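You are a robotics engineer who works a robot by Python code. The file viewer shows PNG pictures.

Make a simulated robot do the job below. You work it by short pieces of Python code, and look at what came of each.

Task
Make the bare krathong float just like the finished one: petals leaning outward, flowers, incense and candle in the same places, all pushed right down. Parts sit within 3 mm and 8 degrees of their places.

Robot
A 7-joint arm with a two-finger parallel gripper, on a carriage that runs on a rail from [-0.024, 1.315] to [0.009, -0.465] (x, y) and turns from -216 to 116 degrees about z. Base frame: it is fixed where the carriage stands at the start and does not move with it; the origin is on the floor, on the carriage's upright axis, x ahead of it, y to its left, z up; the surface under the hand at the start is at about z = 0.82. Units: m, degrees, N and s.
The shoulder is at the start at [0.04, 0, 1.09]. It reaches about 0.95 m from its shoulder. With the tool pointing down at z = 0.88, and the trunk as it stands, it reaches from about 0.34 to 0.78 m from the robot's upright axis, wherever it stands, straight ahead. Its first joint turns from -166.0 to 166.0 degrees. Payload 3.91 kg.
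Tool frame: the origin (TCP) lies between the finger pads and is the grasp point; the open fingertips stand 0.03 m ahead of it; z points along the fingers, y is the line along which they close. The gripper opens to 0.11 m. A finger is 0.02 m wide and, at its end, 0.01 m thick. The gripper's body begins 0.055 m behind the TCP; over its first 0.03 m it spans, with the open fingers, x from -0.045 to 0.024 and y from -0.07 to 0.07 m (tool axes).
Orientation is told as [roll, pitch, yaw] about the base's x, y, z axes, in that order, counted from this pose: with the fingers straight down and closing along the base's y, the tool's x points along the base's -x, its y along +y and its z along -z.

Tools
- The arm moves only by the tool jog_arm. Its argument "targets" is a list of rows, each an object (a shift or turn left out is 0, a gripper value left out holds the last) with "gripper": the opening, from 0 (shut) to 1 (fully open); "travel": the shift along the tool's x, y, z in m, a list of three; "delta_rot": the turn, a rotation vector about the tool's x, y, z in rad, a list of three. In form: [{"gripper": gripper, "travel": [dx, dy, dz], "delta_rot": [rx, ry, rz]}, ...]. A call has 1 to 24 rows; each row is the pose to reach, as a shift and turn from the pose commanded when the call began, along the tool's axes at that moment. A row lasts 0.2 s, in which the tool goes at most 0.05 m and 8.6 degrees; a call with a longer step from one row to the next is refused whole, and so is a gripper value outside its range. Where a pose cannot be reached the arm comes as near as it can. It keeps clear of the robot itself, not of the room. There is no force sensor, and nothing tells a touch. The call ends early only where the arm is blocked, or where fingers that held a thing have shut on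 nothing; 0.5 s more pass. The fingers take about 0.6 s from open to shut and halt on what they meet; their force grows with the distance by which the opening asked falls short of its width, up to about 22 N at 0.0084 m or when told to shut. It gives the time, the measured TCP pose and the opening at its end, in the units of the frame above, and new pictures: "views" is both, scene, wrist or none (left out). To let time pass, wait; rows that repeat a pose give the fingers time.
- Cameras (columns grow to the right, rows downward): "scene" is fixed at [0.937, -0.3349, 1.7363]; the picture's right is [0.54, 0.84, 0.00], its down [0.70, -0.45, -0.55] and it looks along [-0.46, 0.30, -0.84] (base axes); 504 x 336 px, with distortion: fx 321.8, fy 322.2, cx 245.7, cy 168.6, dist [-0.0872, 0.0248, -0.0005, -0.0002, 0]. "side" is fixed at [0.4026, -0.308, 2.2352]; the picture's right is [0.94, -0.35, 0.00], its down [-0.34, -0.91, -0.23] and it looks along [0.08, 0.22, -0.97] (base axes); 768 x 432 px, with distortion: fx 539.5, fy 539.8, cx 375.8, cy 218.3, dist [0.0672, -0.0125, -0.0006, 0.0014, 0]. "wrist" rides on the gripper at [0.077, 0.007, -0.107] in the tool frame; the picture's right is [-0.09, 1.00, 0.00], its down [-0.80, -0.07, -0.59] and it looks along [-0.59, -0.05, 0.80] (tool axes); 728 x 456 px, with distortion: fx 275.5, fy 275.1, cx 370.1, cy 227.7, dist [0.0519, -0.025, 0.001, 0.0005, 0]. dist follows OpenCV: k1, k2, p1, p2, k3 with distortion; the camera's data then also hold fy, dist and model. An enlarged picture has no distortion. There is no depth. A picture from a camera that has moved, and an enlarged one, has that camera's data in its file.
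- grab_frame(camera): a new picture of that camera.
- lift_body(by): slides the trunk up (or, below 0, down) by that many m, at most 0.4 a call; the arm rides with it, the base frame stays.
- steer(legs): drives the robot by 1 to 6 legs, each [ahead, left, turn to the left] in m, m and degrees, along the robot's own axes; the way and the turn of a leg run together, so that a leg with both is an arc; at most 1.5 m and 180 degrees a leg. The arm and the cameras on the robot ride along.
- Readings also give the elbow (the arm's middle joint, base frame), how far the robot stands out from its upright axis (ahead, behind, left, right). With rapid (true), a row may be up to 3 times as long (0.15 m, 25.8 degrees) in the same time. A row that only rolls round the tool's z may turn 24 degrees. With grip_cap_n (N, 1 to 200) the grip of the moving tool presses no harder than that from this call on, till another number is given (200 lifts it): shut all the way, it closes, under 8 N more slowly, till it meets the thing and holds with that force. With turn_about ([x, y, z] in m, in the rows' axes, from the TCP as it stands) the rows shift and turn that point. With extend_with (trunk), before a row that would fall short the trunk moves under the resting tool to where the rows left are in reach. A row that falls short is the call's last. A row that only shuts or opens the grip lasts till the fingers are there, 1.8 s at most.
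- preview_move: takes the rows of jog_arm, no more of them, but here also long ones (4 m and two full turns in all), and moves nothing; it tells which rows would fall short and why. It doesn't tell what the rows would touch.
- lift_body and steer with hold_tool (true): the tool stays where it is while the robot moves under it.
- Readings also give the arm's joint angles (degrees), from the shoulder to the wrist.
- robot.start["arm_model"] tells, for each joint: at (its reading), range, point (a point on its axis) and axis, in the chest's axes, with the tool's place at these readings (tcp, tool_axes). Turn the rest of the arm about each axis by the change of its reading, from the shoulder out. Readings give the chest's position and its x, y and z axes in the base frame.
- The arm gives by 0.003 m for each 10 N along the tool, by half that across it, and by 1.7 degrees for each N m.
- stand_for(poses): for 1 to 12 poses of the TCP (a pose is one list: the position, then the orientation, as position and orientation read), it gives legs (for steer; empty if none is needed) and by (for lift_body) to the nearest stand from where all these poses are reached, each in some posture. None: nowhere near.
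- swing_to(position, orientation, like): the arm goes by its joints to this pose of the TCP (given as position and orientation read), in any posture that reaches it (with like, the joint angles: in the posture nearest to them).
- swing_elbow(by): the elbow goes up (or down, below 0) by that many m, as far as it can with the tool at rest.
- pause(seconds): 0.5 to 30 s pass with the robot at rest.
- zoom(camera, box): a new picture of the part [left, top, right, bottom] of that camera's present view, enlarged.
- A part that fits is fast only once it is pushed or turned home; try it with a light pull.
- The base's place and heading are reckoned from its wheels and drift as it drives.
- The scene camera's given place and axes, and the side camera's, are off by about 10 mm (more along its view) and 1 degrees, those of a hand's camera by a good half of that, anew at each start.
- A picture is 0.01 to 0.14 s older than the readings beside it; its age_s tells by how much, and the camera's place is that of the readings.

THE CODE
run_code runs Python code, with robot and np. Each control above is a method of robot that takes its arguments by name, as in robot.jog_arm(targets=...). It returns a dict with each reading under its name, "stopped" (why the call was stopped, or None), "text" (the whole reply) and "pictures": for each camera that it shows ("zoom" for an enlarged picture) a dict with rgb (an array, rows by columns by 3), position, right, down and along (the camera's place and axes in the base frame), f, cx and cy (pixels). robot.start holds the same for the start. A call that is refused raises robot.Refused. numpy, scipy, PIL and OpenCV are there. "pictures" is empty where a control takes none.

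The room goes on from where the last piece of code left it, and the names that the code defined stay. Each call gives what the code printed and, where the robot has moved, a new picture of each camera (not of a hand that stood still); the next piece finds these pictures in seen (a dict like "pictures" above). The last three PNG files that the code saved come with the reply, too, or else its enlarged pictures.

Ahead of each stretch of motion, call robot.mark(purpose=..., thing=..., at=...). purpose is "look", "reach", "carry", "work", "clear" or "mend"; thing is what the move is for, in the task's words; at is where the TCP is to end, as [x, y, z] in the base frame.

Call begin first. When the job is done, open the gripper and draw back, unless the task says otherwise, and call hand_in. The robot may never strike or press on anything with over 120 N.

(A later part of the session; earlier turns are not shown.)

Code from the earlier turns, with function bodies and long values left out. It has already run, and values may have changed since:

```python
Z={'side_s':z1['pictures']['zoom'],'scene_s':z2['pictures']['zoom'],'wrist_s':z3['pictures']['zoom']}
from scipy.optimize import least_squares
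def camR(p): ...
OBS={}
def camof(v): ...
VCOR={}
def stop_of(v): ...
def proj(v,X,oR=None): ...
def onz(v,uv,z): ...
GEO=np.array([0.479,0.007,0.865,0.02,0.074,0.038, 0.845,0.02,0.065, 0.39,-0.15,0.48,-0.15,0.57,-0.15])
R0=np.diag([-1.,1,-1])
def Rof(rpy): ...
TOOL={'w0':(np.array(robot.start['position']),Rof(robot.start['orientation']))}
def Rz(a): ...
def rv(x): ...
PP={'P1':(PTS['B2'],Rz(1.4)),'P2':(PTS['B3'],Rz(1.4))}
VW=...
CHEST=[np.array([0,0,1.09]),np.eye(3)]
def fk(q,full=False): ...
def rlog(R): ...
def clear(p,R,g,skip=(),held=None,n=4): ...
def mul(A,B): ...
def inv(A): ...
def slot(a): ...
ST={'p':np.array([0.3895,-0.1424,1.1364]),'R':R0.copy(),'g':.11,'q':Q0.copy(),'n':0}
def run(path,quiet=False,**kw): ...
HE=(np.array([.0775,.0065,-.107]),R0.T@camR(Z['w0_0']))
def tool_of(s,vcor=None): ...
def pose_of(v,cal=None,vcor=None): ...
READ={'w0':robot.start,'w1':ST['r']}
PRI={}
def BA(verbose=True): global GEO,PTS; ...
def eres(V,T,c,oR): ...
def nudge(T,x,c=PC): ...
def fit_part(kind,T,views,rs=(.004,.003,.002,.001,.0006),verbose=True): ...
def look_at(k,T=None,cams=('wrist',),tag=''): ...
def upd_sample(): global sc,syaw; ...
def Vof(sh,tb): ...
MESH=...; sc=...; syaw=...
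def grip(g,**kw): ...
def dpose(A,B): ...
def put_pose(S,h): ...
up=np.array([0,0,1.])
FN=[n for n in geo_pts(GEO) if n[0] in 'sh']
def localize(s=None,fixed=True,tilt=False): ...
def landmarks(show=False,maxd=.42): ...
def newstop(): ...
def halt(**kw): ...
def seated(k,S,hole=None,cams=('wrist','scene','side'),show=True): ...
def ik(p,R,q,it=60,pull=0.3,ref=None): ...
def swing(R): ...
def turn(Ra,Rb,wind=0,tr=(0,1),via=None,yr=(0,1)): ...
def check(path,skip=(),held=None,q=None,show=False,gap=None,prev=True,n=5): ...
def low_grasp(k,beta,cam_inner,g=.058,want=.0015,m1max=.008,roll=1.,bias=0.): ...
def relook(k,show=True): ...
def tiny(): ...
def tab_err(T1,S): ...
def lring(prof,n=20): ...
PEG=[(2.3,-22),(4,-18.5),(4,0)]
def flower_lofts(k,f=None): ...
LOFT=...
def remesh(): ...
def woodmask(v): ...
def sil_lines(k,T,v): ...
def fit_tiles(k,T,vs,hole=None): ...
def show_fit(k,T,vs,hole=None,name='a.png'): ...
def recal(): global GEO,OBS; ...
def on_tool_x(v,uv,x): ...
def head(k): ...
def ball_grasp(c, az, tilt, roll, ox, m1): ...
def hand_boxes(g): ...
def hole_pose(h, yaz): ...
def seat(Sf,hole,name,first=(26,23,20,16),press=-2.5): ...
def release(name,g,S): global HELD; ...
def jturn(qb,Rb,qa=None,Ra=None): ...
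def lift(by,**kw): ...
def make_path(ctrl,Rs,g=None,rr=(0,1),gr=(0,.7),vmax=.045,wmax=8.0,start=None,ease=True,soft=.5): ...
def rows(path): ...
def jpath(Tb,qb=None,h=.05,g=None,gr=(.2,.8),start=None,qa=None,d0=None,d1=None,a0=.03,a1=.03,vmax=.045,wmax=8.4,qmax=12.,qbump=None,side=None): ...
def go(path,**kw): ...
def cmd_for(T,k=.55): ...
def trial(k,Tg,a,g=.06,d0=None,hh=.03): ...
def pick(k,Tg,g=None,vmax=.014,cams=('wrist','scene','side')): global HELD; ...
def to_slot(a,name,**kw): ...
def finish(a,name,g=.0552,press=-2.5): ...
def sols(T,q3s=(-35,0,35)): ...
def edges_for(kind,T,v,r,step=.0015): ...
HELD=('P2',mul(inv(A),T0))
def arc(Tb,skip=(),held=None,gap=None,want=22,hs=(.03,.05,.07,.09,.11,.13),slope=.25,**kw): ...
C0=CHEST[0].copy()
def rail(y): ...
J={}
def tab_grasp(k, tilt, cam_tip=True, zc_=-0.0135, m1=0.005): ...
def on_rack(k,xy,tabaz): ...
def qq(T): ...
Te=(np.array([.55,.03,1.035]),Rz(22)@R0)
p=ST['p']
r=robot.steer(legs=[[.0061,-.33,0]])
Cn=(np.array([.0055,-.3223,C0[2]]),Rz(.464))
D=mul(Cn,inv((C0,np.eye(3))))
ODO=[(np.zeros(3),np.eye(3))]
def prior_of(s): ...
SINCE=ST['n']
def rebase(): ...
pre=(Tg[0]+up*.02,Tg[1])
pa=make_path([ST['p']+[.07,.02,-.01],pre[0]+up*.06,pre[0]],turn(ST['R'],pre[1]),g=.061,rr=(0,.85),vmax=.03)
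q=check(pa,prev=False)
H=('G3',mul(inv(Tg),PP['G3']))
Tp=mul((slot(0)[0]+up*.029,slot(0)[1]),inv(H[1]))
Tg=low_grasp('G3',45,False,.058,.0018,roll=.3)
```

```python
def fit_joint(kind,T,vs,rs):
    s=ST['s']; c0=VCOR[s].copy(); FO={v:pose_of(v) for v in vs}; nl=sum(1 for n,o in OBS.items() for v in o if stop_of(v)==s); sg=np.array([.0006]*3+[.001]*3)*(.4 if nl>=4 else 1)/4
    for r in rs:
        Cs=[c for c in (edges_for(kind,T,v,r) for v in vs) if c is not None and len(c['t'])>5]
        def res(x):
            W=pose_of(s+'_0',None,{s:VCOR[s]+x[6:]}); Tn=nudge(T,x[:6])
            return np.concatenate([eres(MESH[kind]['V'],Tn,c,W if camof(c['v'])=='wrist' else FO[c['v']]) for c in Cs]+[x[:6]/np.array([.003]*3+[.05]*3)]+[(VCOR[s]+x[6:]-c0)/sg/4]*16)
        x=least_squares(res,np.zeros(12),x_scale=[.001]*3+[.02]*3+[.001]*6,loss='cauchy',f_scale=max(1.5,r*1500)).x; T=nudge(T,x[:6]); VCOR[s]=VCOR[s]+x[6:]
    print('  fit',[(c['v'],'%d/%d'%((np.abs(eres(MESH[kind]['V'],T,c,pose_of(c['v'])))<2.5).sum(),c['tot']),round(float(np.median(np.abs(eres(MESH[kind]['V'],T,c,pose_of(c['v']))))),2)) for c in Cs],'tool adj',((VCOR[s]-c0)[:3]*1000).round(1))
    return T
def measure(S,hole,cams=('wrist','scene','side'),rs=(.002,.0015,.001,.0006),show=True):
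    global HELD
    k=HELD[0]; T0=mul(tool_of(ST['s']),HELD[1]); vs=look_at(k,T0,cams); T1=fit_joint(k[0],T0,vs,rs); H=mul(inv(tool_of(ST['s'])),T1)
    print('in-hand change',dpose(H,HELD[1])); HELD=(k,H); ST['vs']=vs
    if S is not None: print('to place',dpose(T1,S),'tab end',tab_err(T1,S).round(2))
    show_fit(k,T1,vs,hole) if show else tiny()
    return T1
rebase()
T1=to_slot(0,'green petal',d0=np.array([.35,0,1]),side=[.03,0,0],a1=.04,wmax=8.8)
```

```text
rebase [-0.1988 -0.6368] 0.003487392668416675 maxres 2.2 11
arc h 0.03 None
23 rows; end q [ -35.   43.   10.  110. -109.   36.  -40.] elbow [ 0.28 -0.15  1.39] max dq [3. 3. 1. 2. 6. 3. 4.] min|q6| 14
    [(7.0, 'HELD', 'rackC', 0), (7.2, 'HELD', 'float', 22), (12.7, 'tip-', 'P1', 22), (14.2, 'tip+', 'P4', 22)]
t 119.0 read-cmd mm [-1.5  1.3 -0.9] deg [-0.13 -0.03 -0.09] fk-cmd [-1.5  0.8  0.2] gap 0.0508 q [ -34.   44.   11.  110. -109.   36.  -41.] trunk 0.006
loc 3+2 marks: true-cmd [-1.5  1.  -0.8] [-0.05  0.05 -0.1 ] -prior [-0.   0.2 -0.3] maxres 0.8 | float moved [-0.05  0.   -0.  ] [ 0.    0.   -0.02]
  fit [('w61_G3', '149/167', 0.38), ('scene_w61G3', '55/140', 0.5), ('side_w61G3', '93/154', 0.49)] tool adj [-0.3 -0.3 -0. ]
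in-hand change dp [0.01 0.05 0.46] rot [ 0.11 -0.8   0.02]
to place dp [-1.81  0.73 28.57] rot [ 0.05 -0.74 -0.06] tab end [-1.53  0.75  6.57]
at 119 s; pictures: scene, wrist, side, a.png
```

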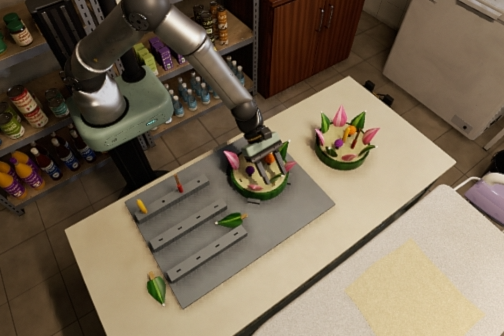

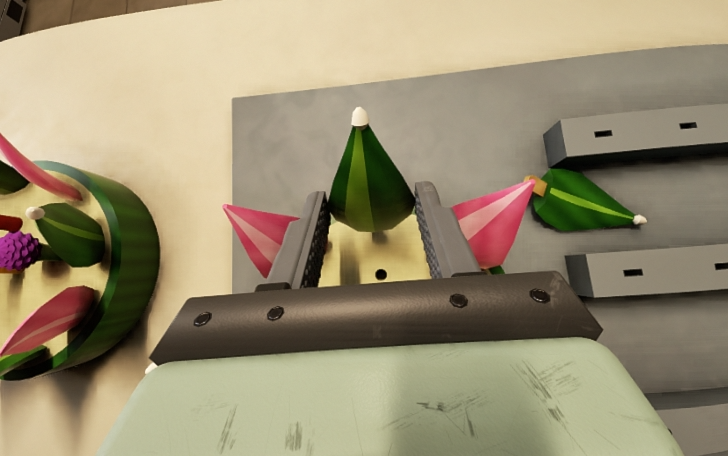

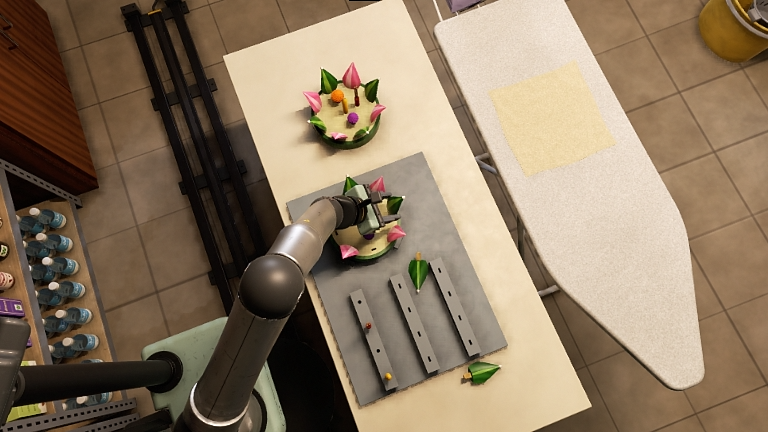

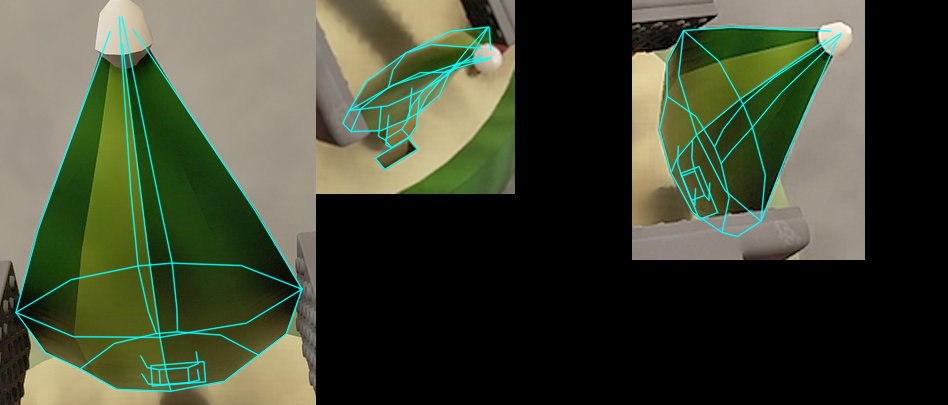

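```python
finish(0,'green petal',g=.055)
def rod_grasp(p,h,az,tilt=0): 
    T=ball_grasp(p+up*h,az,tilt,0,0,.0); return T
for k,h,hole in (('C',.03,'hC'),('I',.022,'hE')):
    PP[k]=(PTS['A4' if k=='C' else 'A2'].copy(),np.eye(3))
    for az in (-90,-45,0,180,225):
        T=rod_grasp(PP[k][0],h,az); Tp=rod_grasp(PTS[hole],h,az); print(k,az,qq(T),qq(Tp),clear(*T,.028,n=1),clear(*Tp,.022,[k],n=2))
```

```text
t 120.1 read-cmd mm [-1.9  1.2 -0.5] deg [-0.33  0.11  0.02] fk-cmd [-0.3  1.6  0. ] gap 0.0508 q [ -34.   44.   11.  109. -107.   36.  -42.] trunk 0.006
loc 3+2 marks: true-cmd [-0.6  1.  -0.6] [-0.32  0.17 -0.07] -prior [-0.2 -0.3 -0.3] maxres 0.8 | float moved [ 0.01  0.01 -0.  ] [0.   0.   0.01]
  fit [('w62_G3', '167/181', 0.3), ('scene_w62G3', '49/137', 0.53), ('side_w62G3', '96/151', 0.46)] tool adj [-0.1 -0.6 -0.2]
in-hand change dp [-0.   -0.02 -0.1 ] rot [-0.03  0.08 -0.05]
to place dp [ 0.34 -0.28 23.71] rot [-0.34  0.21 -0.08] tab end [ 0.25 -0.41  1.71]
t 121.3 read-cmd mm [-1.2  0.5 -2.3] deg [-0.15 -0.04 -0.09] fk-cmd [-1.4  0.8 -0.3] gap 0.0508 q [ -34.   45.   11.  110. -110.   36.  -40.] trunk 0.006
loc 3+2 marks: true-cmd [-1.4  0.5 -1.3] [-0.17 -0.04 -0.12] -prior [-0.2 -0.1 -0.4] maxres 0.9 | float moved [-0.    0.01 -0.  ] [ 0.  0. -0.]
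  fit [('w63_G3', '160/177', 0.3), ('scene_w63G3', '43/125', 0.56), ('side_w63G3', '92/151', 0.5)] tool adj [-0.1 -0.5 -0.2]
in-hand change dp [ 0.26  0.01 -0.09] rot [ 0.   -0.5  -0.02]
to place dp [-0.58  0.3  14.11] rot [-0.   -0.64 -0.1 ] tab end [-0.34  0.3  -7.88]
t 122.6 read-cmd mm [-0.5  0.2  2. ] deg [-0.21 -0.36 -0.28] fk-cmd [-0.4  1.3  2.7] gap 0.0508 q [ -34.   47.   11.  109. -111.   37.  -38.] trunk 0.006
loc 2+2 marks: true-cmd [-0.8  0.8  1.7] [-0.2  -0.41 -0.18] -prior [-0.3  0.  -0.6] maxres 1.4 | float moved [ 0.03  0.08 -0.  ] [0.   0.   0.01]
  fit [('w64_G3', '166/192', 0.26), ('scene_w64G3', '51/109', 0.89), ('side_w64G3', '97/150', 0.5)] tool adj [-0.1 -0.6 -0. ]
in-hand change dp [-0.48 -0.01  0.06] rot [-0.02  1.14  0.01]
to place dp [-0.12  0.27  0.33] rot [-0.14  0.75 -0.11] tab end [ -0.41   0.22 -21.67]
t 123.4 read-cmd mm [-2.1  1.3 -2.1] deg [-0.36  0.14  0.28] fk-cmd [-0.6  1.  -0.6] gap 0.0548 q [ -34.   47.   11.  109. -111.   36.  -39.] trunk 0.006
loc 2+2 marks: true-cmd [-0.9  1.1 -1.6] [-0.28  0.2   0.21] -prior [-0.2  0.1 -0.5] maxres 1.3 | float moved [0.   0.33 0.  ] [-0. -0.  0.]
  fit [('w65_G3', '185/212', 0.27), ('scene_w65G3', '67/135', 1.06), ('side_w65G3', '78/146', 1.96)]
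G3 sits dp [0.31 1.29 0.42] rot [-0.01  2.03  0.07]
C -90 [[7, 29, -1, 134, 1, 17, -98]] [[-38, 43, -1, 97, 1, 40, -53]] [(7.0, 'tip+', 'C')] [(13.7, 'tip+', 'O'), (17.3, 'tip-', 'V')]
C -45 [[8, 29, 1, 134, -1, 17, -141]] [[-38, 43, 0, 97, 0, 40, -97]] [(7.0, 'tip+', 'C')] [(1.9, 'tip-', 'O'), (5.5, 'tip+', 'V')]
C 0 [[1, 29, -7, 134, 11, 18, 163]] [[-37, 43, 0, 97, 0, 40, -142]] [(7.1, 'tip+', 'C')] [(0.7, 'tip-', 'O'), (4.5, 'tip+', 'V')]
C 180 [[4, 29, -4, 134, 6, 17, -13]] [[-39, 43, -2, 97, 2, 40, 36]] [(7.1, 'tip+', 'C')] [(0.7, 'tip+', 'O'), (4.5, 'tip-', 'V')]
C 225 [[5, 29, -2, 134, 3, 17, -55]] [[-38, 43, -1, 97, 1, 40, -8]] [(7.0, 'tip+', 'C')] [(1.4, 'tip+', 'O'), (5.1, 'tip-', 'V')]
I -90 [[-14, 30, -1, 133, 3, 17, -79]] [[-36, 48, -1, 90, 1, 43, -55]] [(7.0, 'tip+', 'I')] [(14.4, 'tip-', 'G3'), (16.4, 'tip+', 'O')]
I -45 [[-13, 30, 0, 133, 0, 17, -121]] [[-35, 48, 0, 90, 0, 43, -100]] [(7.0, 'tip+', 'I')] [(14.0, 'tip-', 'G3'), (20.0, 'tip+', 'V')]
I 0 [[-12, 30, 2, 133, -3, 17, -164]] [[-35, 48, 0, 90, 0, 43, -144]] [(7.1, 'tip+', 'I')] [(16.8, 'tip-', 'O'), (19.8, 'tip+', 'V')]
I 180 [[-18, 30, -5, 133, 9, 17, 5]] [[-37, 48, -2, 90, 2, 43, 34]] [(7.1, 'tip+', 'I')] [(16.8, 'tip+', 'O'), (19.8, 'tip-', 'V')]
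I 225 [[-16, 30, -3, 133, 6, 17, -37]] [[-36, 48, -1, 90, 1, 43, -10]] [(7.0, 'tip+', 'I')] [(14.4, 'tip-', 'G3'), (16.6, 'tip+', 'O')]
at 123 s; pictures: scene, wrist, side, a.png
```

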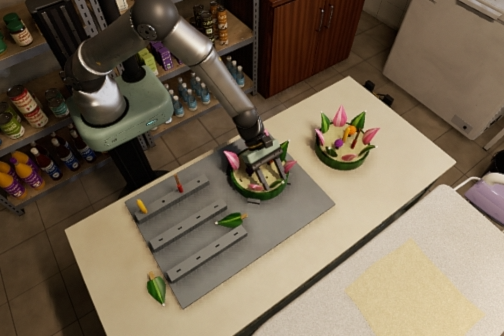

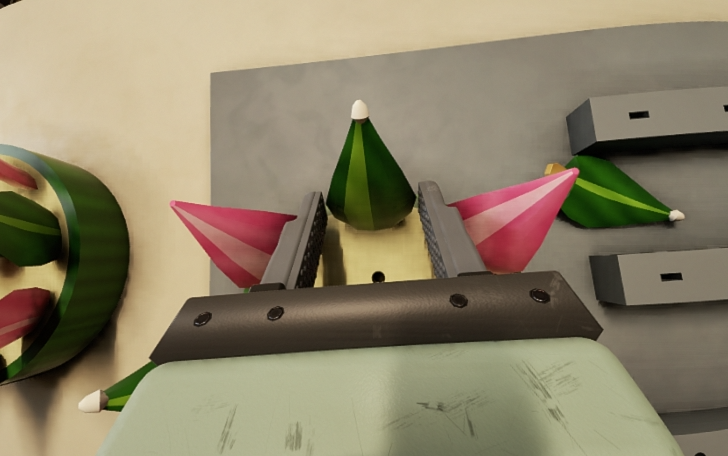

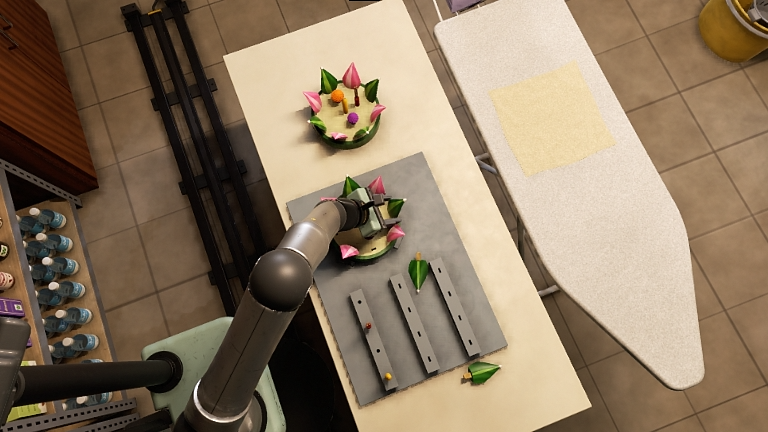

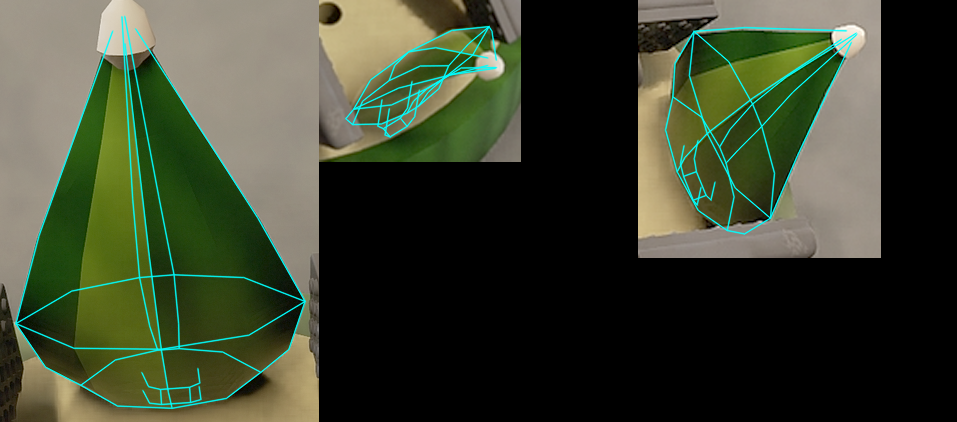

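```python
def depart(Tb,d,steps,**kw):
    p1=[(ST['p']+np.array(d)*s,ST['R'],ST['g']) for s in steps]; q=ik(*p1[-1][:2],ST['q'],8,0)[0]; w=kw.pop('wmax',8.4)
    for i in range(3):
        pa=arc(Tb,start=p1[-1],qa=q,wmax=w,**kw)
        if len(p1)+len(pa)<=24: break
        w*=(len(pa)-1.5)/(22.4-len(p1))
    path=p1+pa; check(path,kw.get('skip',()),kw.get('held'),gap=kw.get('gap'),prev=False); return path
PP['G3']=slot(0); Tg=rod_grasp(PP['C'][0],.036,-100); pre=(Tg[0]+up*.05,Tg[1])
path=depart(pre,[-.15,0,1],(.005,.017,.035,.052),g=.036,a0=.02,hs=(.02,.04,.06,.08),slope=.4)
robot.mark(purpose='reach',thing='candle',at=Tg[0].tolist())
go(path); halt(); seated('G3',slot(0),cams=('scene','side'),show=False); seated('C',PP['C'])
```

```text
arc h 0.02 None
18 rows; end q [ 19.  20.  13. 134. -10.  27. -77.] elbow [ 0.21 -0.37  1.48] max dq [4. 2. 1. 2. 8. 3. 4.] min|q6| 27
    [(17.3, 'tip+', 'C', 17), (22.2, 'tip+', 'P4', 1), (33.7, 'tip-', 'G3', 1), (37.4, 'tip-', 'P1', 0)]
22 rows; end q [ 19.  20.  13. 134. -10.  27. -77.] elbow [ 0.21 -0.37  1.48] max dq [4. 2. 1. 2. 8. 3. 4.] min|q6| 27
    [(0.8, 'tip-', 'P1', 0), (1.2, 'tip-', 'G3', 0), (3.1, 'tip+', 'P4', 0), (17.3, 'tip+', 'C', 21), (19.4, 'tip+', 'float', 0)]
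t 128.3 read-cmd mm [ 1.3  1.5 -0.4] deg [-0.08  0.12  0.1 ] fk-cmd [1.4 2.3 1.4] gap 0.0356 q [ 18.  20.  12. 133. -10.  27. -77.] trunk 0.006
loc 5+8 marks: true-cmd [ 1.2  1.5 -0.5] [-0.18  0.2   0.12] -prior [-0.1 -0.4 -1.2] maxres 3.1 | float moved [-0.15 -0.09 -0.  ] [0.   0.   0.25]
  fit [('scene_w66G3', '59/134', 0.53), ('side_w66G3', '119/213', 0.43)]
G3 sits dp [0.21 0.16 0.52] rot [0.07 1.62 0.03]
  fit [('w66_C', '111/127', 0.2), ('scene_w66C', '60/92', 0.83)]
C sits dp [-0.01  0.3  -1.68] rot [  0.24   0.05 -30.6 ]
at 128 s; pictures: scene, wrist, side, a.png
```

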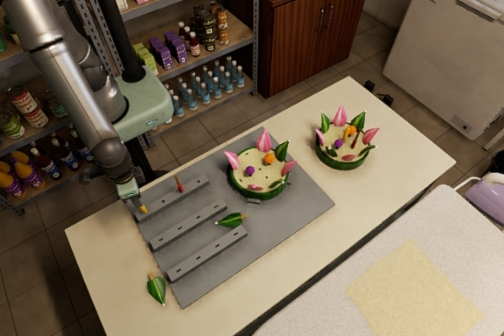

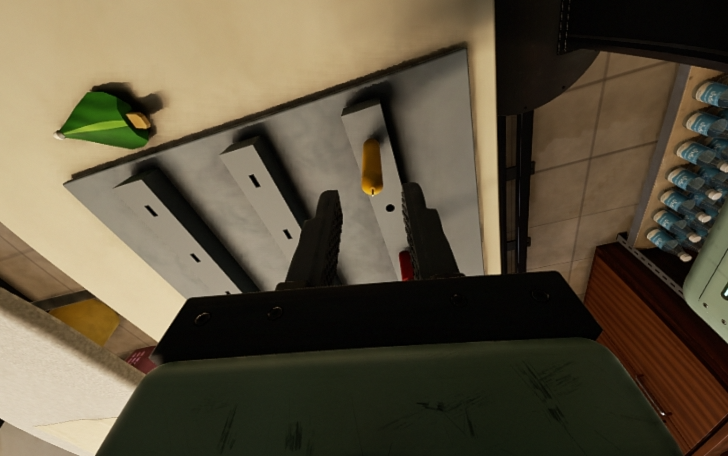

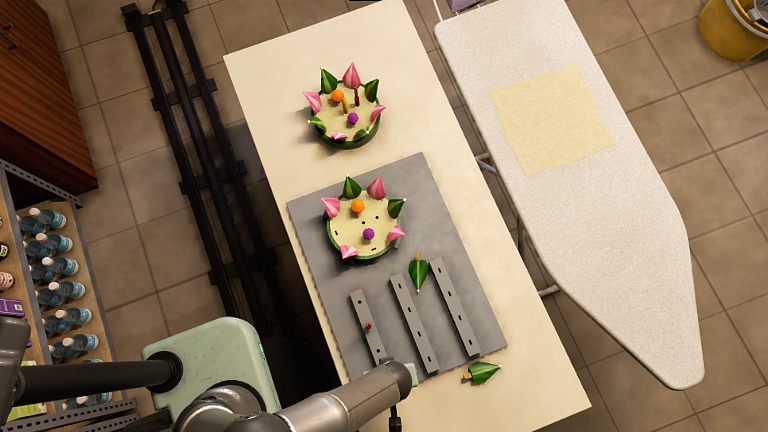

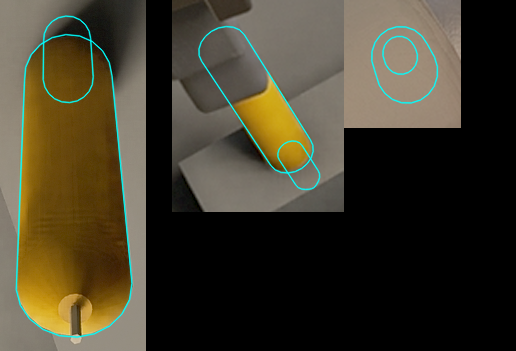

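```python
dz=-.0009*up; CHEST[0]=CHEST[0]+dz; ODO[0]=(ODO[0][0]+dz*.3,ODO[0][1])
LOFT['C']=[(lring(PEG),'wood'),(lring([(7,0),(7,35),(7,69.5),(2.2,75)]),'yellow')]; remesh(); PP['C']=(PTS['A4'].copy(),np.eye(3))
def rod_pick_carry(k,Tg,hole,yaz,name):
    global HELD
    T=cmd_for(Tg,.4); run(make_path([T[0]],[T[1]],g=.026,gr=(0,1),vmax=.02)); grip(0.); halt(); H=mul(inv(tool_of(ST['s'])),PP[k]); print('in tool',H[0]); HELD=(k,(H[0]*[1,0,1],H[1]))
    S=hole_pose(hole,yaz); path=depart(put_pose(S,.030),up,(.005,.016,.03,.05),skip=[k],held=HELD,gap=.014,a0=.025,a1=.04)
    robot.mark(purpose='carry',thing=name,at=put_pose(S,0)[0].tolist())
    go(path); halt(); return measure(hole_pose(hole,yaz),hole,rs=(.003,.002,.001,.0006))
YAZ=180; T1=rod_pick_carry('C',Tg,'hC',YAZ,'candle')
```

```text
t 129.7 read-cmd mm [-0.8 -0.1  0.1] deg [-0.23  0.44  0.13] fk-cmd [0.2 1.1 0.1] gap 0.0254 q [ 15.  28.   9. 134. -13.  19. -74.] trunk 0.006
t 130.3 read-cmd mm [-0.6 -0.1  0.2] deg [-0.23  0.44  0.13] fk-cmd [0.2 1.1 0.1] gap 0.0132 q [ 15.  28.   9. 134. -13.  19. -74.] trunk 0.006
loc 3+8 marks: true-cmd [ 0.6  0.7 -0. ] [-0.23  0.41  0.17] -prior [ 0.1 -0.3 -0. ] maxres 0.6 | float moved [ 0.   -0.01 -0.  ] [ 0.  0. -0.]
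in tool [ 0.0001 -0.0002  0.0669]
arc h 0.03 None
13 rows; end q [-23.  41.  19.  96. -18.  46. -39.] elbow [ 0.29 -0.2   1.4 ] max dq [5. 3. 1. 5. 1. 5. 5.] min|q6| 27
    [(8.0, 'HELD', 'float', 12), (14.8, 'HELD', 'O', 12), (18.1, 'HELD', 'V', 9), (30.2, 'tip+', 'O', 12)]
17 rows; end q [-24.  41.  19.  96. -18.  46. -39.] elbow [ 0.29 -0.2   1.4 ] max dq [5. 3. 1. 5. 2. 5. 5.] min|q6| 19
    [(0.4, 'HELD', 'rackA', 0), (8.0, 'HELD', 'float', 16), (9.1, 'HELD', 'ground', 0), (14.8, 'HELD', 'O', 16), (18.1, 'HELD', 'V', 13)]
t 134.2 read-cmd mm [-1.3  1.  -1.8] deg [-0.2   0.13  0.1 ] fk-cmd [-1.4  2.3 -0.5] gap 0.0131 q [-24.  42.  19.  96. -18.  46. -38.] trunk 0.006
loc 2+4 marks: true-cmd [-1.4  1.6 -1.1] [-0.19  0.16  0.07] -prior [-0.2 -0.  -0. ] maxres 1.1 | float moved [ 0.02 -0.09  0.  ] [-0.   -0.    0.07]
  fit [('w68_C', '53/58', 0.42), ('scene_w68C', '19/91', 1.08)] tool adj [-0.2  0.   0.1]
in-hand change dp [ 0.3   0.45 -0.41] rot [0.29 0.17 5.19]
to place dp [-1.19  2.21 28.57] rot [0.14 0.37 5.26] tab end [-1.34  2.25  6.57]
at 134 s; pictures: scene, wrist, side, a.png
```

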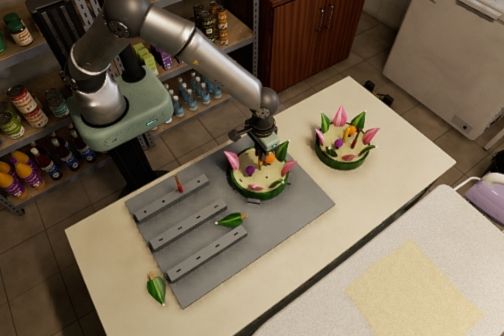

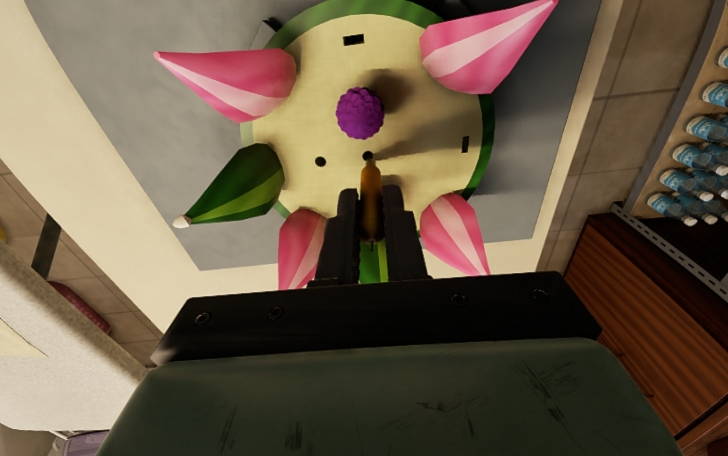

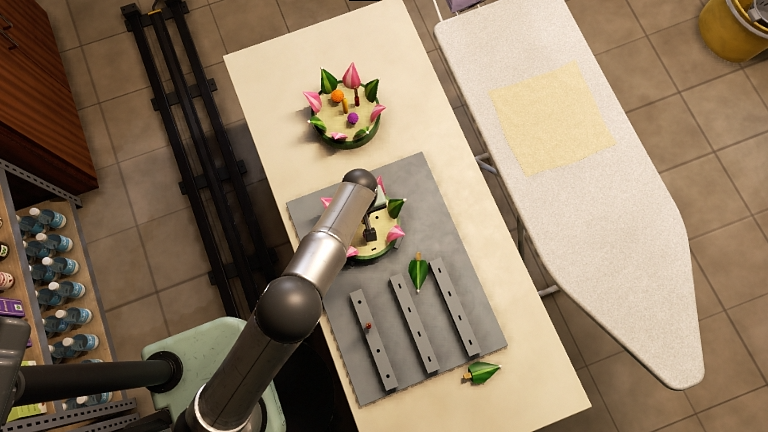

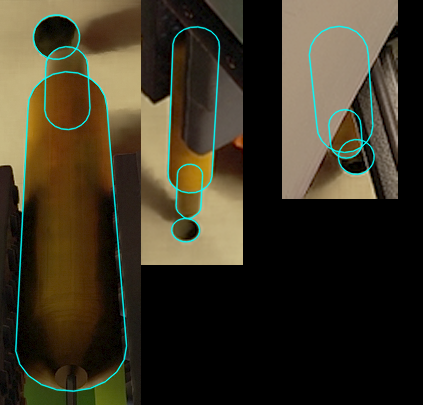

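```python
def finish_rod(hole,name,g=.025):
    Sf=lambda:hole_pose(hole,YAZ); e=tab_err(mul(tool_of(ST['s']),HELD[1]),Sf()); first=(26,23,20,16)
    if np.hypot(*e[:2])>1.8:
        T=cmd_for(put_pose(Sf(),.0245),.7); run(make_path([T[0]],[T[1]],vmax=.006)); halt(); e=tab_err(measure(Sf(),hole),Sf()); first=(23,20,16)
    if np.hypot(*e[:2])<2 and seat(Sf,hole,name,first=first,press=-3): release(name,g,Sf())
finish_rod('hC','candle')
```

```text
t 135.1 read-cmd mm [-1.3  0.7 -1.5] deg [-0.39 -0.02  0.16] fk-cmd [-0.9  0.9 -0.6] gap 0.0131 q [-24.  42.  19.  96. -18.  45. -38.] trunk 0.006
loc 3+4 marks: true-cmd [-1.4  0.6 -1. ] [-0.35  0.01  0.15] -prior [-0.4 -0.2 -0.1] maxres 1.4 | float moved [-0.   -0.05  0.  ] [-0.   -0.   -0.02]
  fit [('w69_C', '54/58', 0.29), ('scene_w69C', '23/94', 1.09)] tool adj [-0.1 -0.2 -0. ]
in-hand change dp [ 0.02  0.13 -0.49] rot [-0.1   0.05 -5.06]
to place dp [-0.39 -0.79 23.65] rot [-0.33 -0.01 -4.97] tab end [-0.39 -0.91  1.65]
t 136.0 read-cmd mm [-0.6  0.6 -3. ] deg [-0.56 -0.1   0.19] fk-cmd [-0.8  1.  -1.9] gap 0.0131 q [-24.  43.  18.  96. -19.  44. -38.] trunk 0.006
loc 3+4 marks: true-cmd [-1.2  1.  -2.2] [-0.56  0.02  0.17] -prior [-0.5 -0.1  0.1] maxres 1.3 | float moved [ 0.    0.04 -0.  ] [-0.   -0.   -0.03]
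  fit [('w70_C', '45/47', 0.29), ('scene_w70C', '13/76', 0.34)] tool adj [-0.1 -0.   0. ]
in-hand change dp [-0.14 -0.38  1.35] rot [ 0.64 -0.18  1.03]
to place dp [-0.29  0.18 15.87] rot [ 0.29 -0.11  1.1 ] tab end [-0.25  0.29 -6.13]
t 137.2 read-cmd mm [-0.6  0.2  1.8] deg [-0.01  0.14  0.22] fk-cmd [0.5 1.3 2.3] gap 0.0131 q [-25.  44.  18.  96. -19.  43. -37.] trunk 0.006
loc 3+3 marks: true-cmd [-0.5  0.7  2. ] [0.01 0.02 0.19] -prior [-0.8 -0.2  0.2] maxres 1.9 | float moved [0.11 0.07 0.  ] [-0.   -0.   -0.09]
  fit [('w71_C', '35/40', 0.34), ('scene_w71C', '10/64', 0.44)] tool adj [-0.   0.1  0.1]
in-hand change dp [-0.16 -0.04  0.07] rot [-0.03  0.27  0.75]
to place dp [0.25 0.44 0.25] rot [ 0.29  0.21 -0.18] tab end [  0.17   0.55 -21.75]
t 138.0 read-cmd mm [-0.7  1.3 -1.1] deg [0.09 0.14 0.22] fk-cmd [ 0.5  0.5 -0.7] gap 0.0251 q [-25.  44.  18.  96. -19.  43. -37.] trunk 0.006
loc 3+3 marks: true-cmd [-0.3  0.5 -1.4] [0.07 0.04 0.14] -prior [-0.6 -0.  -0.2] maxres 1.6 | float moved [ 0.09 -0.04  0.  ] [-0.    0.   -0.02]
  fit [('w72_C', '95/112', 0.27), ('scene_w72C', '1/58', 2.5)]
C sits dp [ 0.64  0.63 -0.69] rot [-0.06  0.01 -5.06]
at 138 s; pictures: scene, wrist, side, a.png
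```

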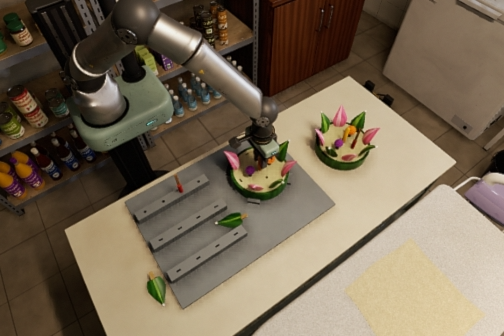

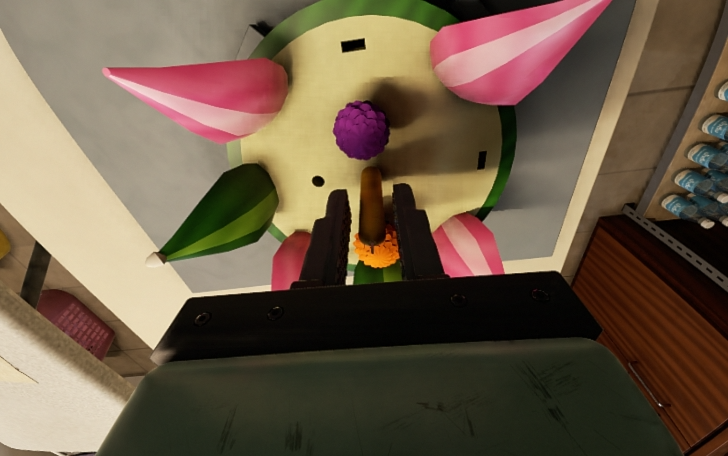

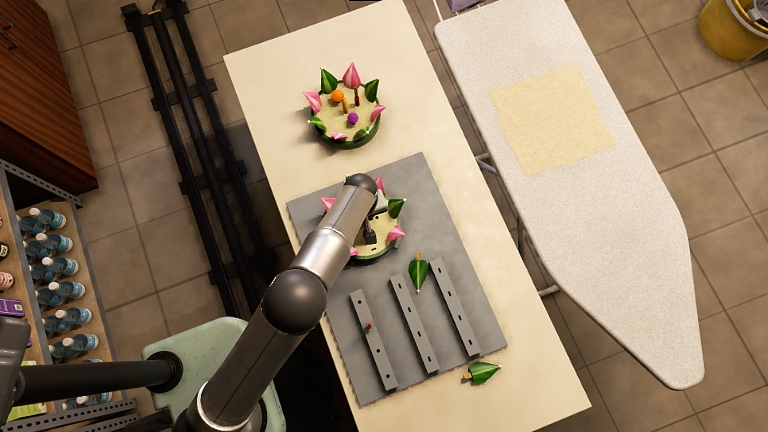

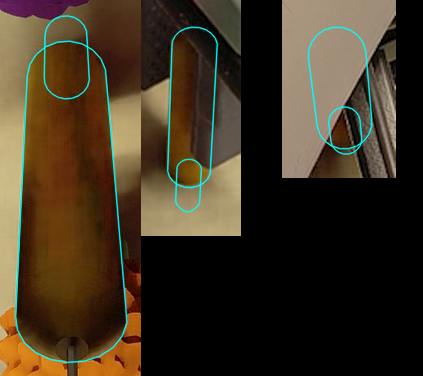

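```python
upd_sample()
def spin(v,uvs,z):
    P=np.array([onz(v,uv,z) for uv in uvs]); P-=P.mean(0); return np.degrees(np.angle(np.exp(3j*np.arctan2(P[:,1],P[:,0])).sum()))/3
a_s=spin('side_s6',[(110+u/2.5,v/2.5) for u,v in ((815.5,323),(840,307.5),(841,334))],sc[2]+.1)-syaw
a_r=spin('w0_3',[(70,762-453),(97,773-453),(80,790-453)],GEO[6]+.1)
dspin=(a_s+np.degrees(GEO[3])-a_r)%120-120; print(a_s,a_r,dspin)
PP['C']=(PTS['hC'].copy(),np.eye(3)); AZ=255; Tg=rod_grasp(PP['I'][0],.023,AZ); pre=(Tg[0]+up*.088,Tg[1])
print(clear(*rod_grasp(PTS['hE'],.023,AZ+dspin),.025,['I']))
path=depart(pre,up,(.008,.027,.05),g=.036,a0=.025,hs=(.02,.04,.06,.08),slope=.4)
robot.mark(purpose='reach',thing='incense',at=Tg[0].tolist())
go(path); halt(); seated('C',PP['C'],cams=('scene','side'),show=False); seated('I',PP['I']); PP['I']=(PTS['A2'].copy(),np.eye(3))
```

```text
30.283699965519446 -27.46033827597773 -61.48610281992674
[(13.5, 'tip+', 'O'), (20.4, 'fing+', 'C'), (22.3, 'tip-', 'G3'), (23.0, 'tip+', 'float')]
arc h 0.02 None
10 rows; end q [  1.  17.  16. 132.  -9.  31. -53.] elbow [ 0.19 -0.31  1.49] max dq [4. 4. 1. 6. 2. 4. 3.] min|q6| 31
    [(17.1, 'tip+', 'I', 9), (22.7, 'tip+', 'C', 0), (84.1, 'tip-', 'G3', 0), (85.3, 'tip-', 'P1', 0)]
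13 rows; end q [  1.  17.  16. 132.  -9.  31. -53.] elbow [ 0.19 -0.31  1.49] max dq [4. 4. 1. 6. 2. 4. 3.] min|q6| 31
    [(4.8, 'tip+', 'C', 0), (16.5, 'tip+', 'O', 0), (17.1, 'tip+', 'I', 12), (22.0, 'tip-', 'V', 0), (44.0, 'tip-', 'float', 0)]
t 141.1 read-cmd mm [-0.1  0.4  0.8] deg [-0.12  0.34  0.3 ] fk-cmd [-0.9  0.4  0.7] gap 0.0342 q [  1.  17.  16. 132.  -9.  32. -53.] trunk 0.006
loc 9+6 marks: true-cmd [-0.7  0.5  0.4] [-0.13  0.41  0.32] -prior [-0.2  0.2 -0.4] maxres 0.9 | float moved [-0.22  0.09 -0.  ] [0.   0.   0.06]
  fit [('scene_w73C', '64/99', 0.74), ('side_w73C', '52/98', 0.2)]
C sits dp [ 0.52  1.22 -3.42] rot [ -0.64  -0.03 -17.06]
  fit [('w73_I', '64/85', 0.33), ('scene_w73I', '65/99', 0.5)]
I sits dp [ 0.   -0.1   0.48] rot [ 0.05  0.1  -1.04]
at 141 s; pictures: scene, wrist, side, a.png
```

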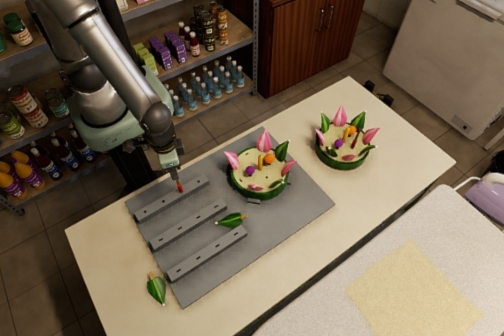

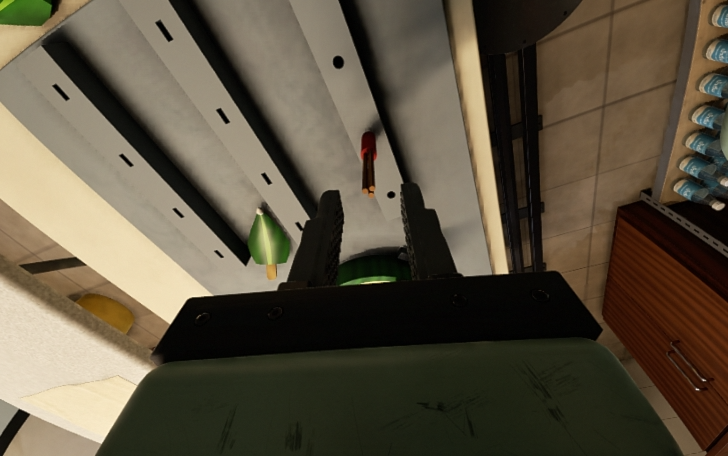

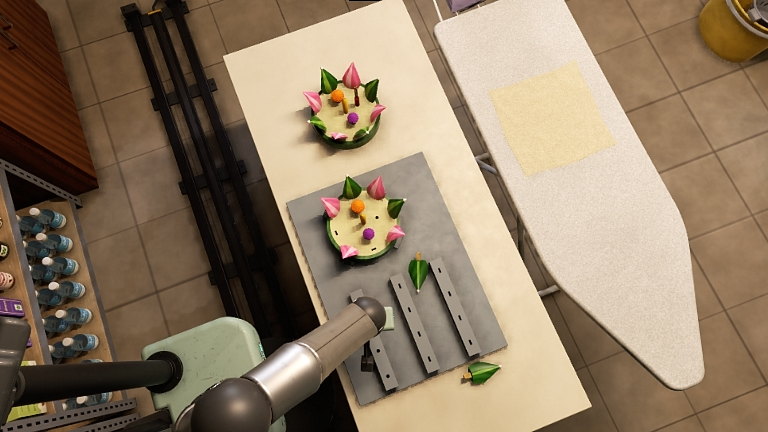

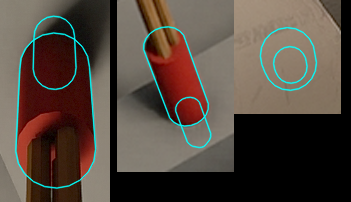

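```python
PP['C']=(PTS['hC'].copy(),np.eye(3)); y=Tg[1][:,1]; YAZ=np.degrees(np.arctan2(y[1],y[0]))+dspin
T1=rod_pick_carry('I',Tg,'hE',YAZ,'incense')
```

```text
t 143.1 read-cmd mm [ 0.3  0.5 -0.9] deg [-0.21  0.32  0.15] fk-cmd [-1.  -0.3 -0.1] gap 0.0252 q [ -5.  30.   9. 133. -16.  18. -46.] trunk 0.006
t 143.7 read-cmd mm [ 0.7  0.9 -0.8] deg [-0.21  0.32  0.15] fk-cmd [-0.2  0.6  0.2] gap 0.0117 q [ -5.  30.   9. 133. -16.  18. -46.] trunk 0.006
loc 6+6 marks: true-cmd [-0.5  0.2 -0.6] [-0.17  0.21  0.07] -prior [-0.4 -0.1 -0.6] maxres 1.4 | float moved [-0.02 -0.02 -0.  ] [ 0.   -0.    0.01]
in tool [-0.0003 -0.      0.0524]
arc h 0.03 None
12 rows; end q [-33.  45.   3.  90.  -3.  46.  24.] elbow [ 0.29 -0.16  1.38] max dq [ 4.  4.  2.  5.  2.  5. 10.] min|q6| 25
    [(8.1, 'HELD', 'float', 11), (19.8, 'tip+', 'C', 10), (24.0, 'HELD', 'C', 10), (24.2, 'tip+', 'O', 11)]
16 rows; end q [-33.  45.   3.  90.  -3.  46.  24.] elbow [ 0.29 -0.16  1.38] max dq [ 4.  4.  2.  5.  2.  5. 10.] min|q6| 18
    [(0.6, 'HELD', 'rackA', 1), (8.1, 'HELD', 'float', 15), (9.7, 'HELD', 'ground', 0), (19.8, 'tip+', 'C', 14), (24.0, 'HELD', 'C', 14)]
t 147.4 read-cmd mm [1.  1.4 0.1] deg [-0.53  0.05  0.19] fk-cmd [ 1.3  1.8 -1. ] gap 0.0117 q [-33.  45.   3.  89.  -3.  47.  24.] trunk 0.006
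loc 6+2 marks: true-cmd [ 1.4  1.8 -1.2] [-0.41  0.11  0.19] -prior [ 0.   0.1 -0.2] maxres 0.5 | float moved [-0.06  0.05 -0.  ] [ 0.    0.   -0.03]
  fit [('w75_I', '34/40', 0.43), ('scene_w75I', '49/64', 0.52)] tool adj [-0.  0.  0.]
in-hand change dp [ 0.1  -0.35  0.07] rot [-0.95  0.27 39.71]
to place dp [-0.47  1.46 28.83] rot [-1.33  0.07 39.9 ] tab end [-0.32  0.98  6.84]
at 147 s; pictures: scene, wrist, side, a.png
```

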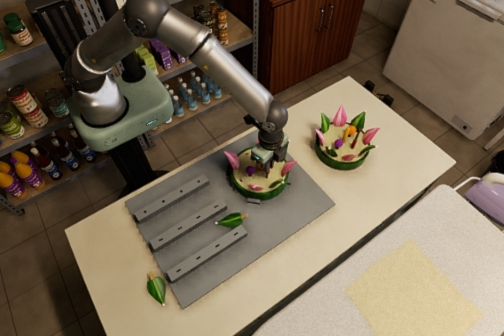

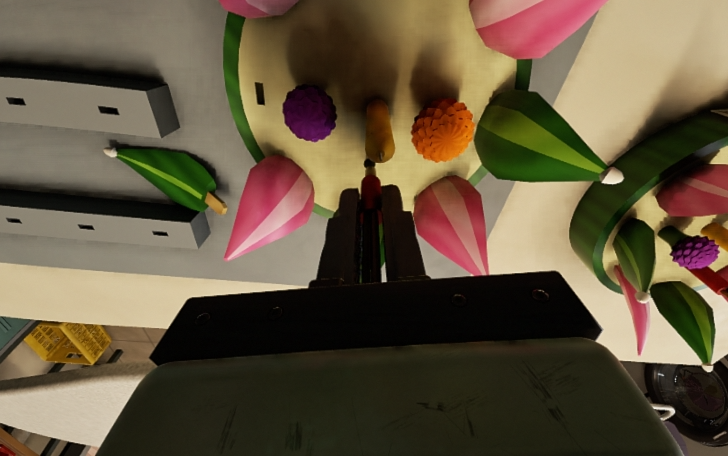

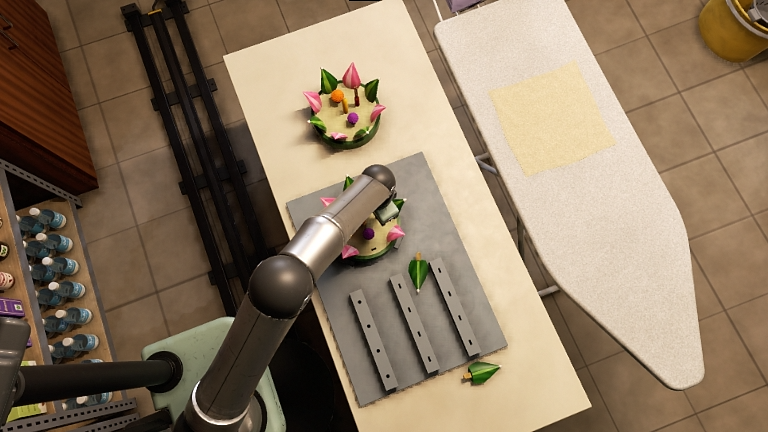

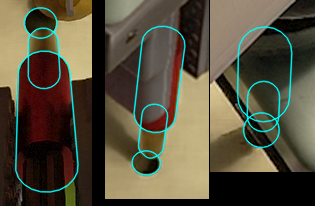

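```python
H=mul(inv(tool_of('w74')),(PTS['A2'],np.eye(3))); HI=(H[0]*[1,0,1],H[1]); HELD=('I',HI); _measure=measure
def measure(S,hole,*a,**kw):
    global HELD
    T=_measure(S,hole,*a,**kw)
    if HELD[0]=='I': HELD=('I',HI)
    return T
finish_rod('hE','incense',g=.024); PP['I']=(PTS['hE'].copy(),np.eye(3))
for k in ('G1','G4'):
    for t in (-15,-25):
        Tt=tab_grasp(k,t,False,-.0145,.004); print(k,t,qq(Tt),clear(*Tt,.024,n=3),clear(*Tt,.0125,n=2))
```

```text
t 148.7 read-cmd mm [ 0.   0.8 -0.2] deg [-0.11 -0.36  0.3 ] fk-cmd [-0.2  0.8  0.8] gap 0.0117 q [-33.  46.   3.  90.  -3.  44.  24.] trunk 0.006
loc 4+2 marks: true-cmd [-0.   0.7  0. ] [-0.1  -0.37  0.33] -prior [ 0.3 -0.1 -0.1] maxres 0.8 | float moved [-0.04  0.05 -0.  ] [ 0.    0.   -0.02]
  fit [('w76_I', '18/39', 0.81), ('scene_w76I', '45/56', 0.74)] tool adj [-0.  -0.1 -0. ]
in-hand change dp [ 0.04 -0.49  0.82] rot [-1.24  1.94 -3.99]
to place dp [ 0.19 -0.97 17.6 ] rot [-0.81  1.85 -3.77] tab end [-0.53 -1.26 -4.38]
t 149.9 read-cmd mm [-0.8  1.2  2.4] deg [-0.11  0.06 -0.02] fk-cmd [-0.   1.5  2.7] gap 0.0117 q [-33.  48.   3.  89.  -3.  43.  25.] trunk 0.006
loc 4+3 marks: true-cmd [-0.2  1.1  2.6] [-0.15 -0.03 -0.09] -prior [ 0.  -0.4  0.1] maxres 1.1 | float moved [-0.05 -0.02 -0.  ] [ 0.   -0.    0.08]
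  fit [('scene_w77I', '34/36', 0.39)] tool adj [0. 0. 0.]
in-hand change dp [-0.11 -0.51  0.11] rot [-0.79  0.19 -2.89]
to place dp [-0.9  -0.57 -0.26] rot [-0.99  0.19 -3.18] tab end [ -0.99  -0.95 -22.25]
t 150.7 read-cmd mm [-0.4  2.  -0.4] deg [-0.35  0.21 -0.01] fk-cmd [-0.   1.2 -0. ] gap 0.0233 q [-33.  48.   3.  89.  -3.  44.  25.] trunk 0.006
loc 4+3 marks: true-cmd [-0.1  1.3 -0.4] [-0.44  0.23 -0.11] -prior [-0.2 -0.2 -0.2] maxres 0.6 | float moved [-0.02  0.02 -0.  ] [ 0.   -0.    0.05]
  fit [('w78_I', '48/72', 0.35), ('scene_w78I', '32/35', 0.56)]
I sits dp [-0.89 -0.48  0.3 ] rot [-0.64  0.53 15.59]
G1 -15 [[-19, 48, -2, 101, 32, 20, 101]] [(3.8, 'tip+', 'G1'), (9.0, 'tip+', 'rackC'), (13.1, 'tip-', 'ground')] [(0.3, 'tip+', 'G1'), (13.6, 'tip-', 'ground')]
G1 -25 [[-13, 48, 1, 106, 66, 19, 63]] [(4.2, 'tip+', 'G1'), (8.0, 'tip+', 'rackC'), (11.7, 'tip-', 'ground')] [(0.3, 'tip+', 'G1'), (12.2, 'tip-', 'ground')]
G4 -15 [[9, 58, -1, 81, -5, 56, 0]] [(3.8, 'tip-', 'G4'), (13.0, 'tip+', 'ground'), (15.6, 'tip-', 'ground')] [(0.3, 'tip+', 'G4'), (13.5, 'tip+', 'ground')]
G4 -25 [[9, 64, -1, 70, -6, 71, 0]] [(4.2, 'tip-', 'G4'), (11.6, 'tip+', 'ground'), (14.2, 'tip-', 'ground')] [(0.3, 'tip+', 'G4'), (12.1, 'tip+', 'ground')]
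at 151 s; pictures: scene, wrist, side, a.png
```

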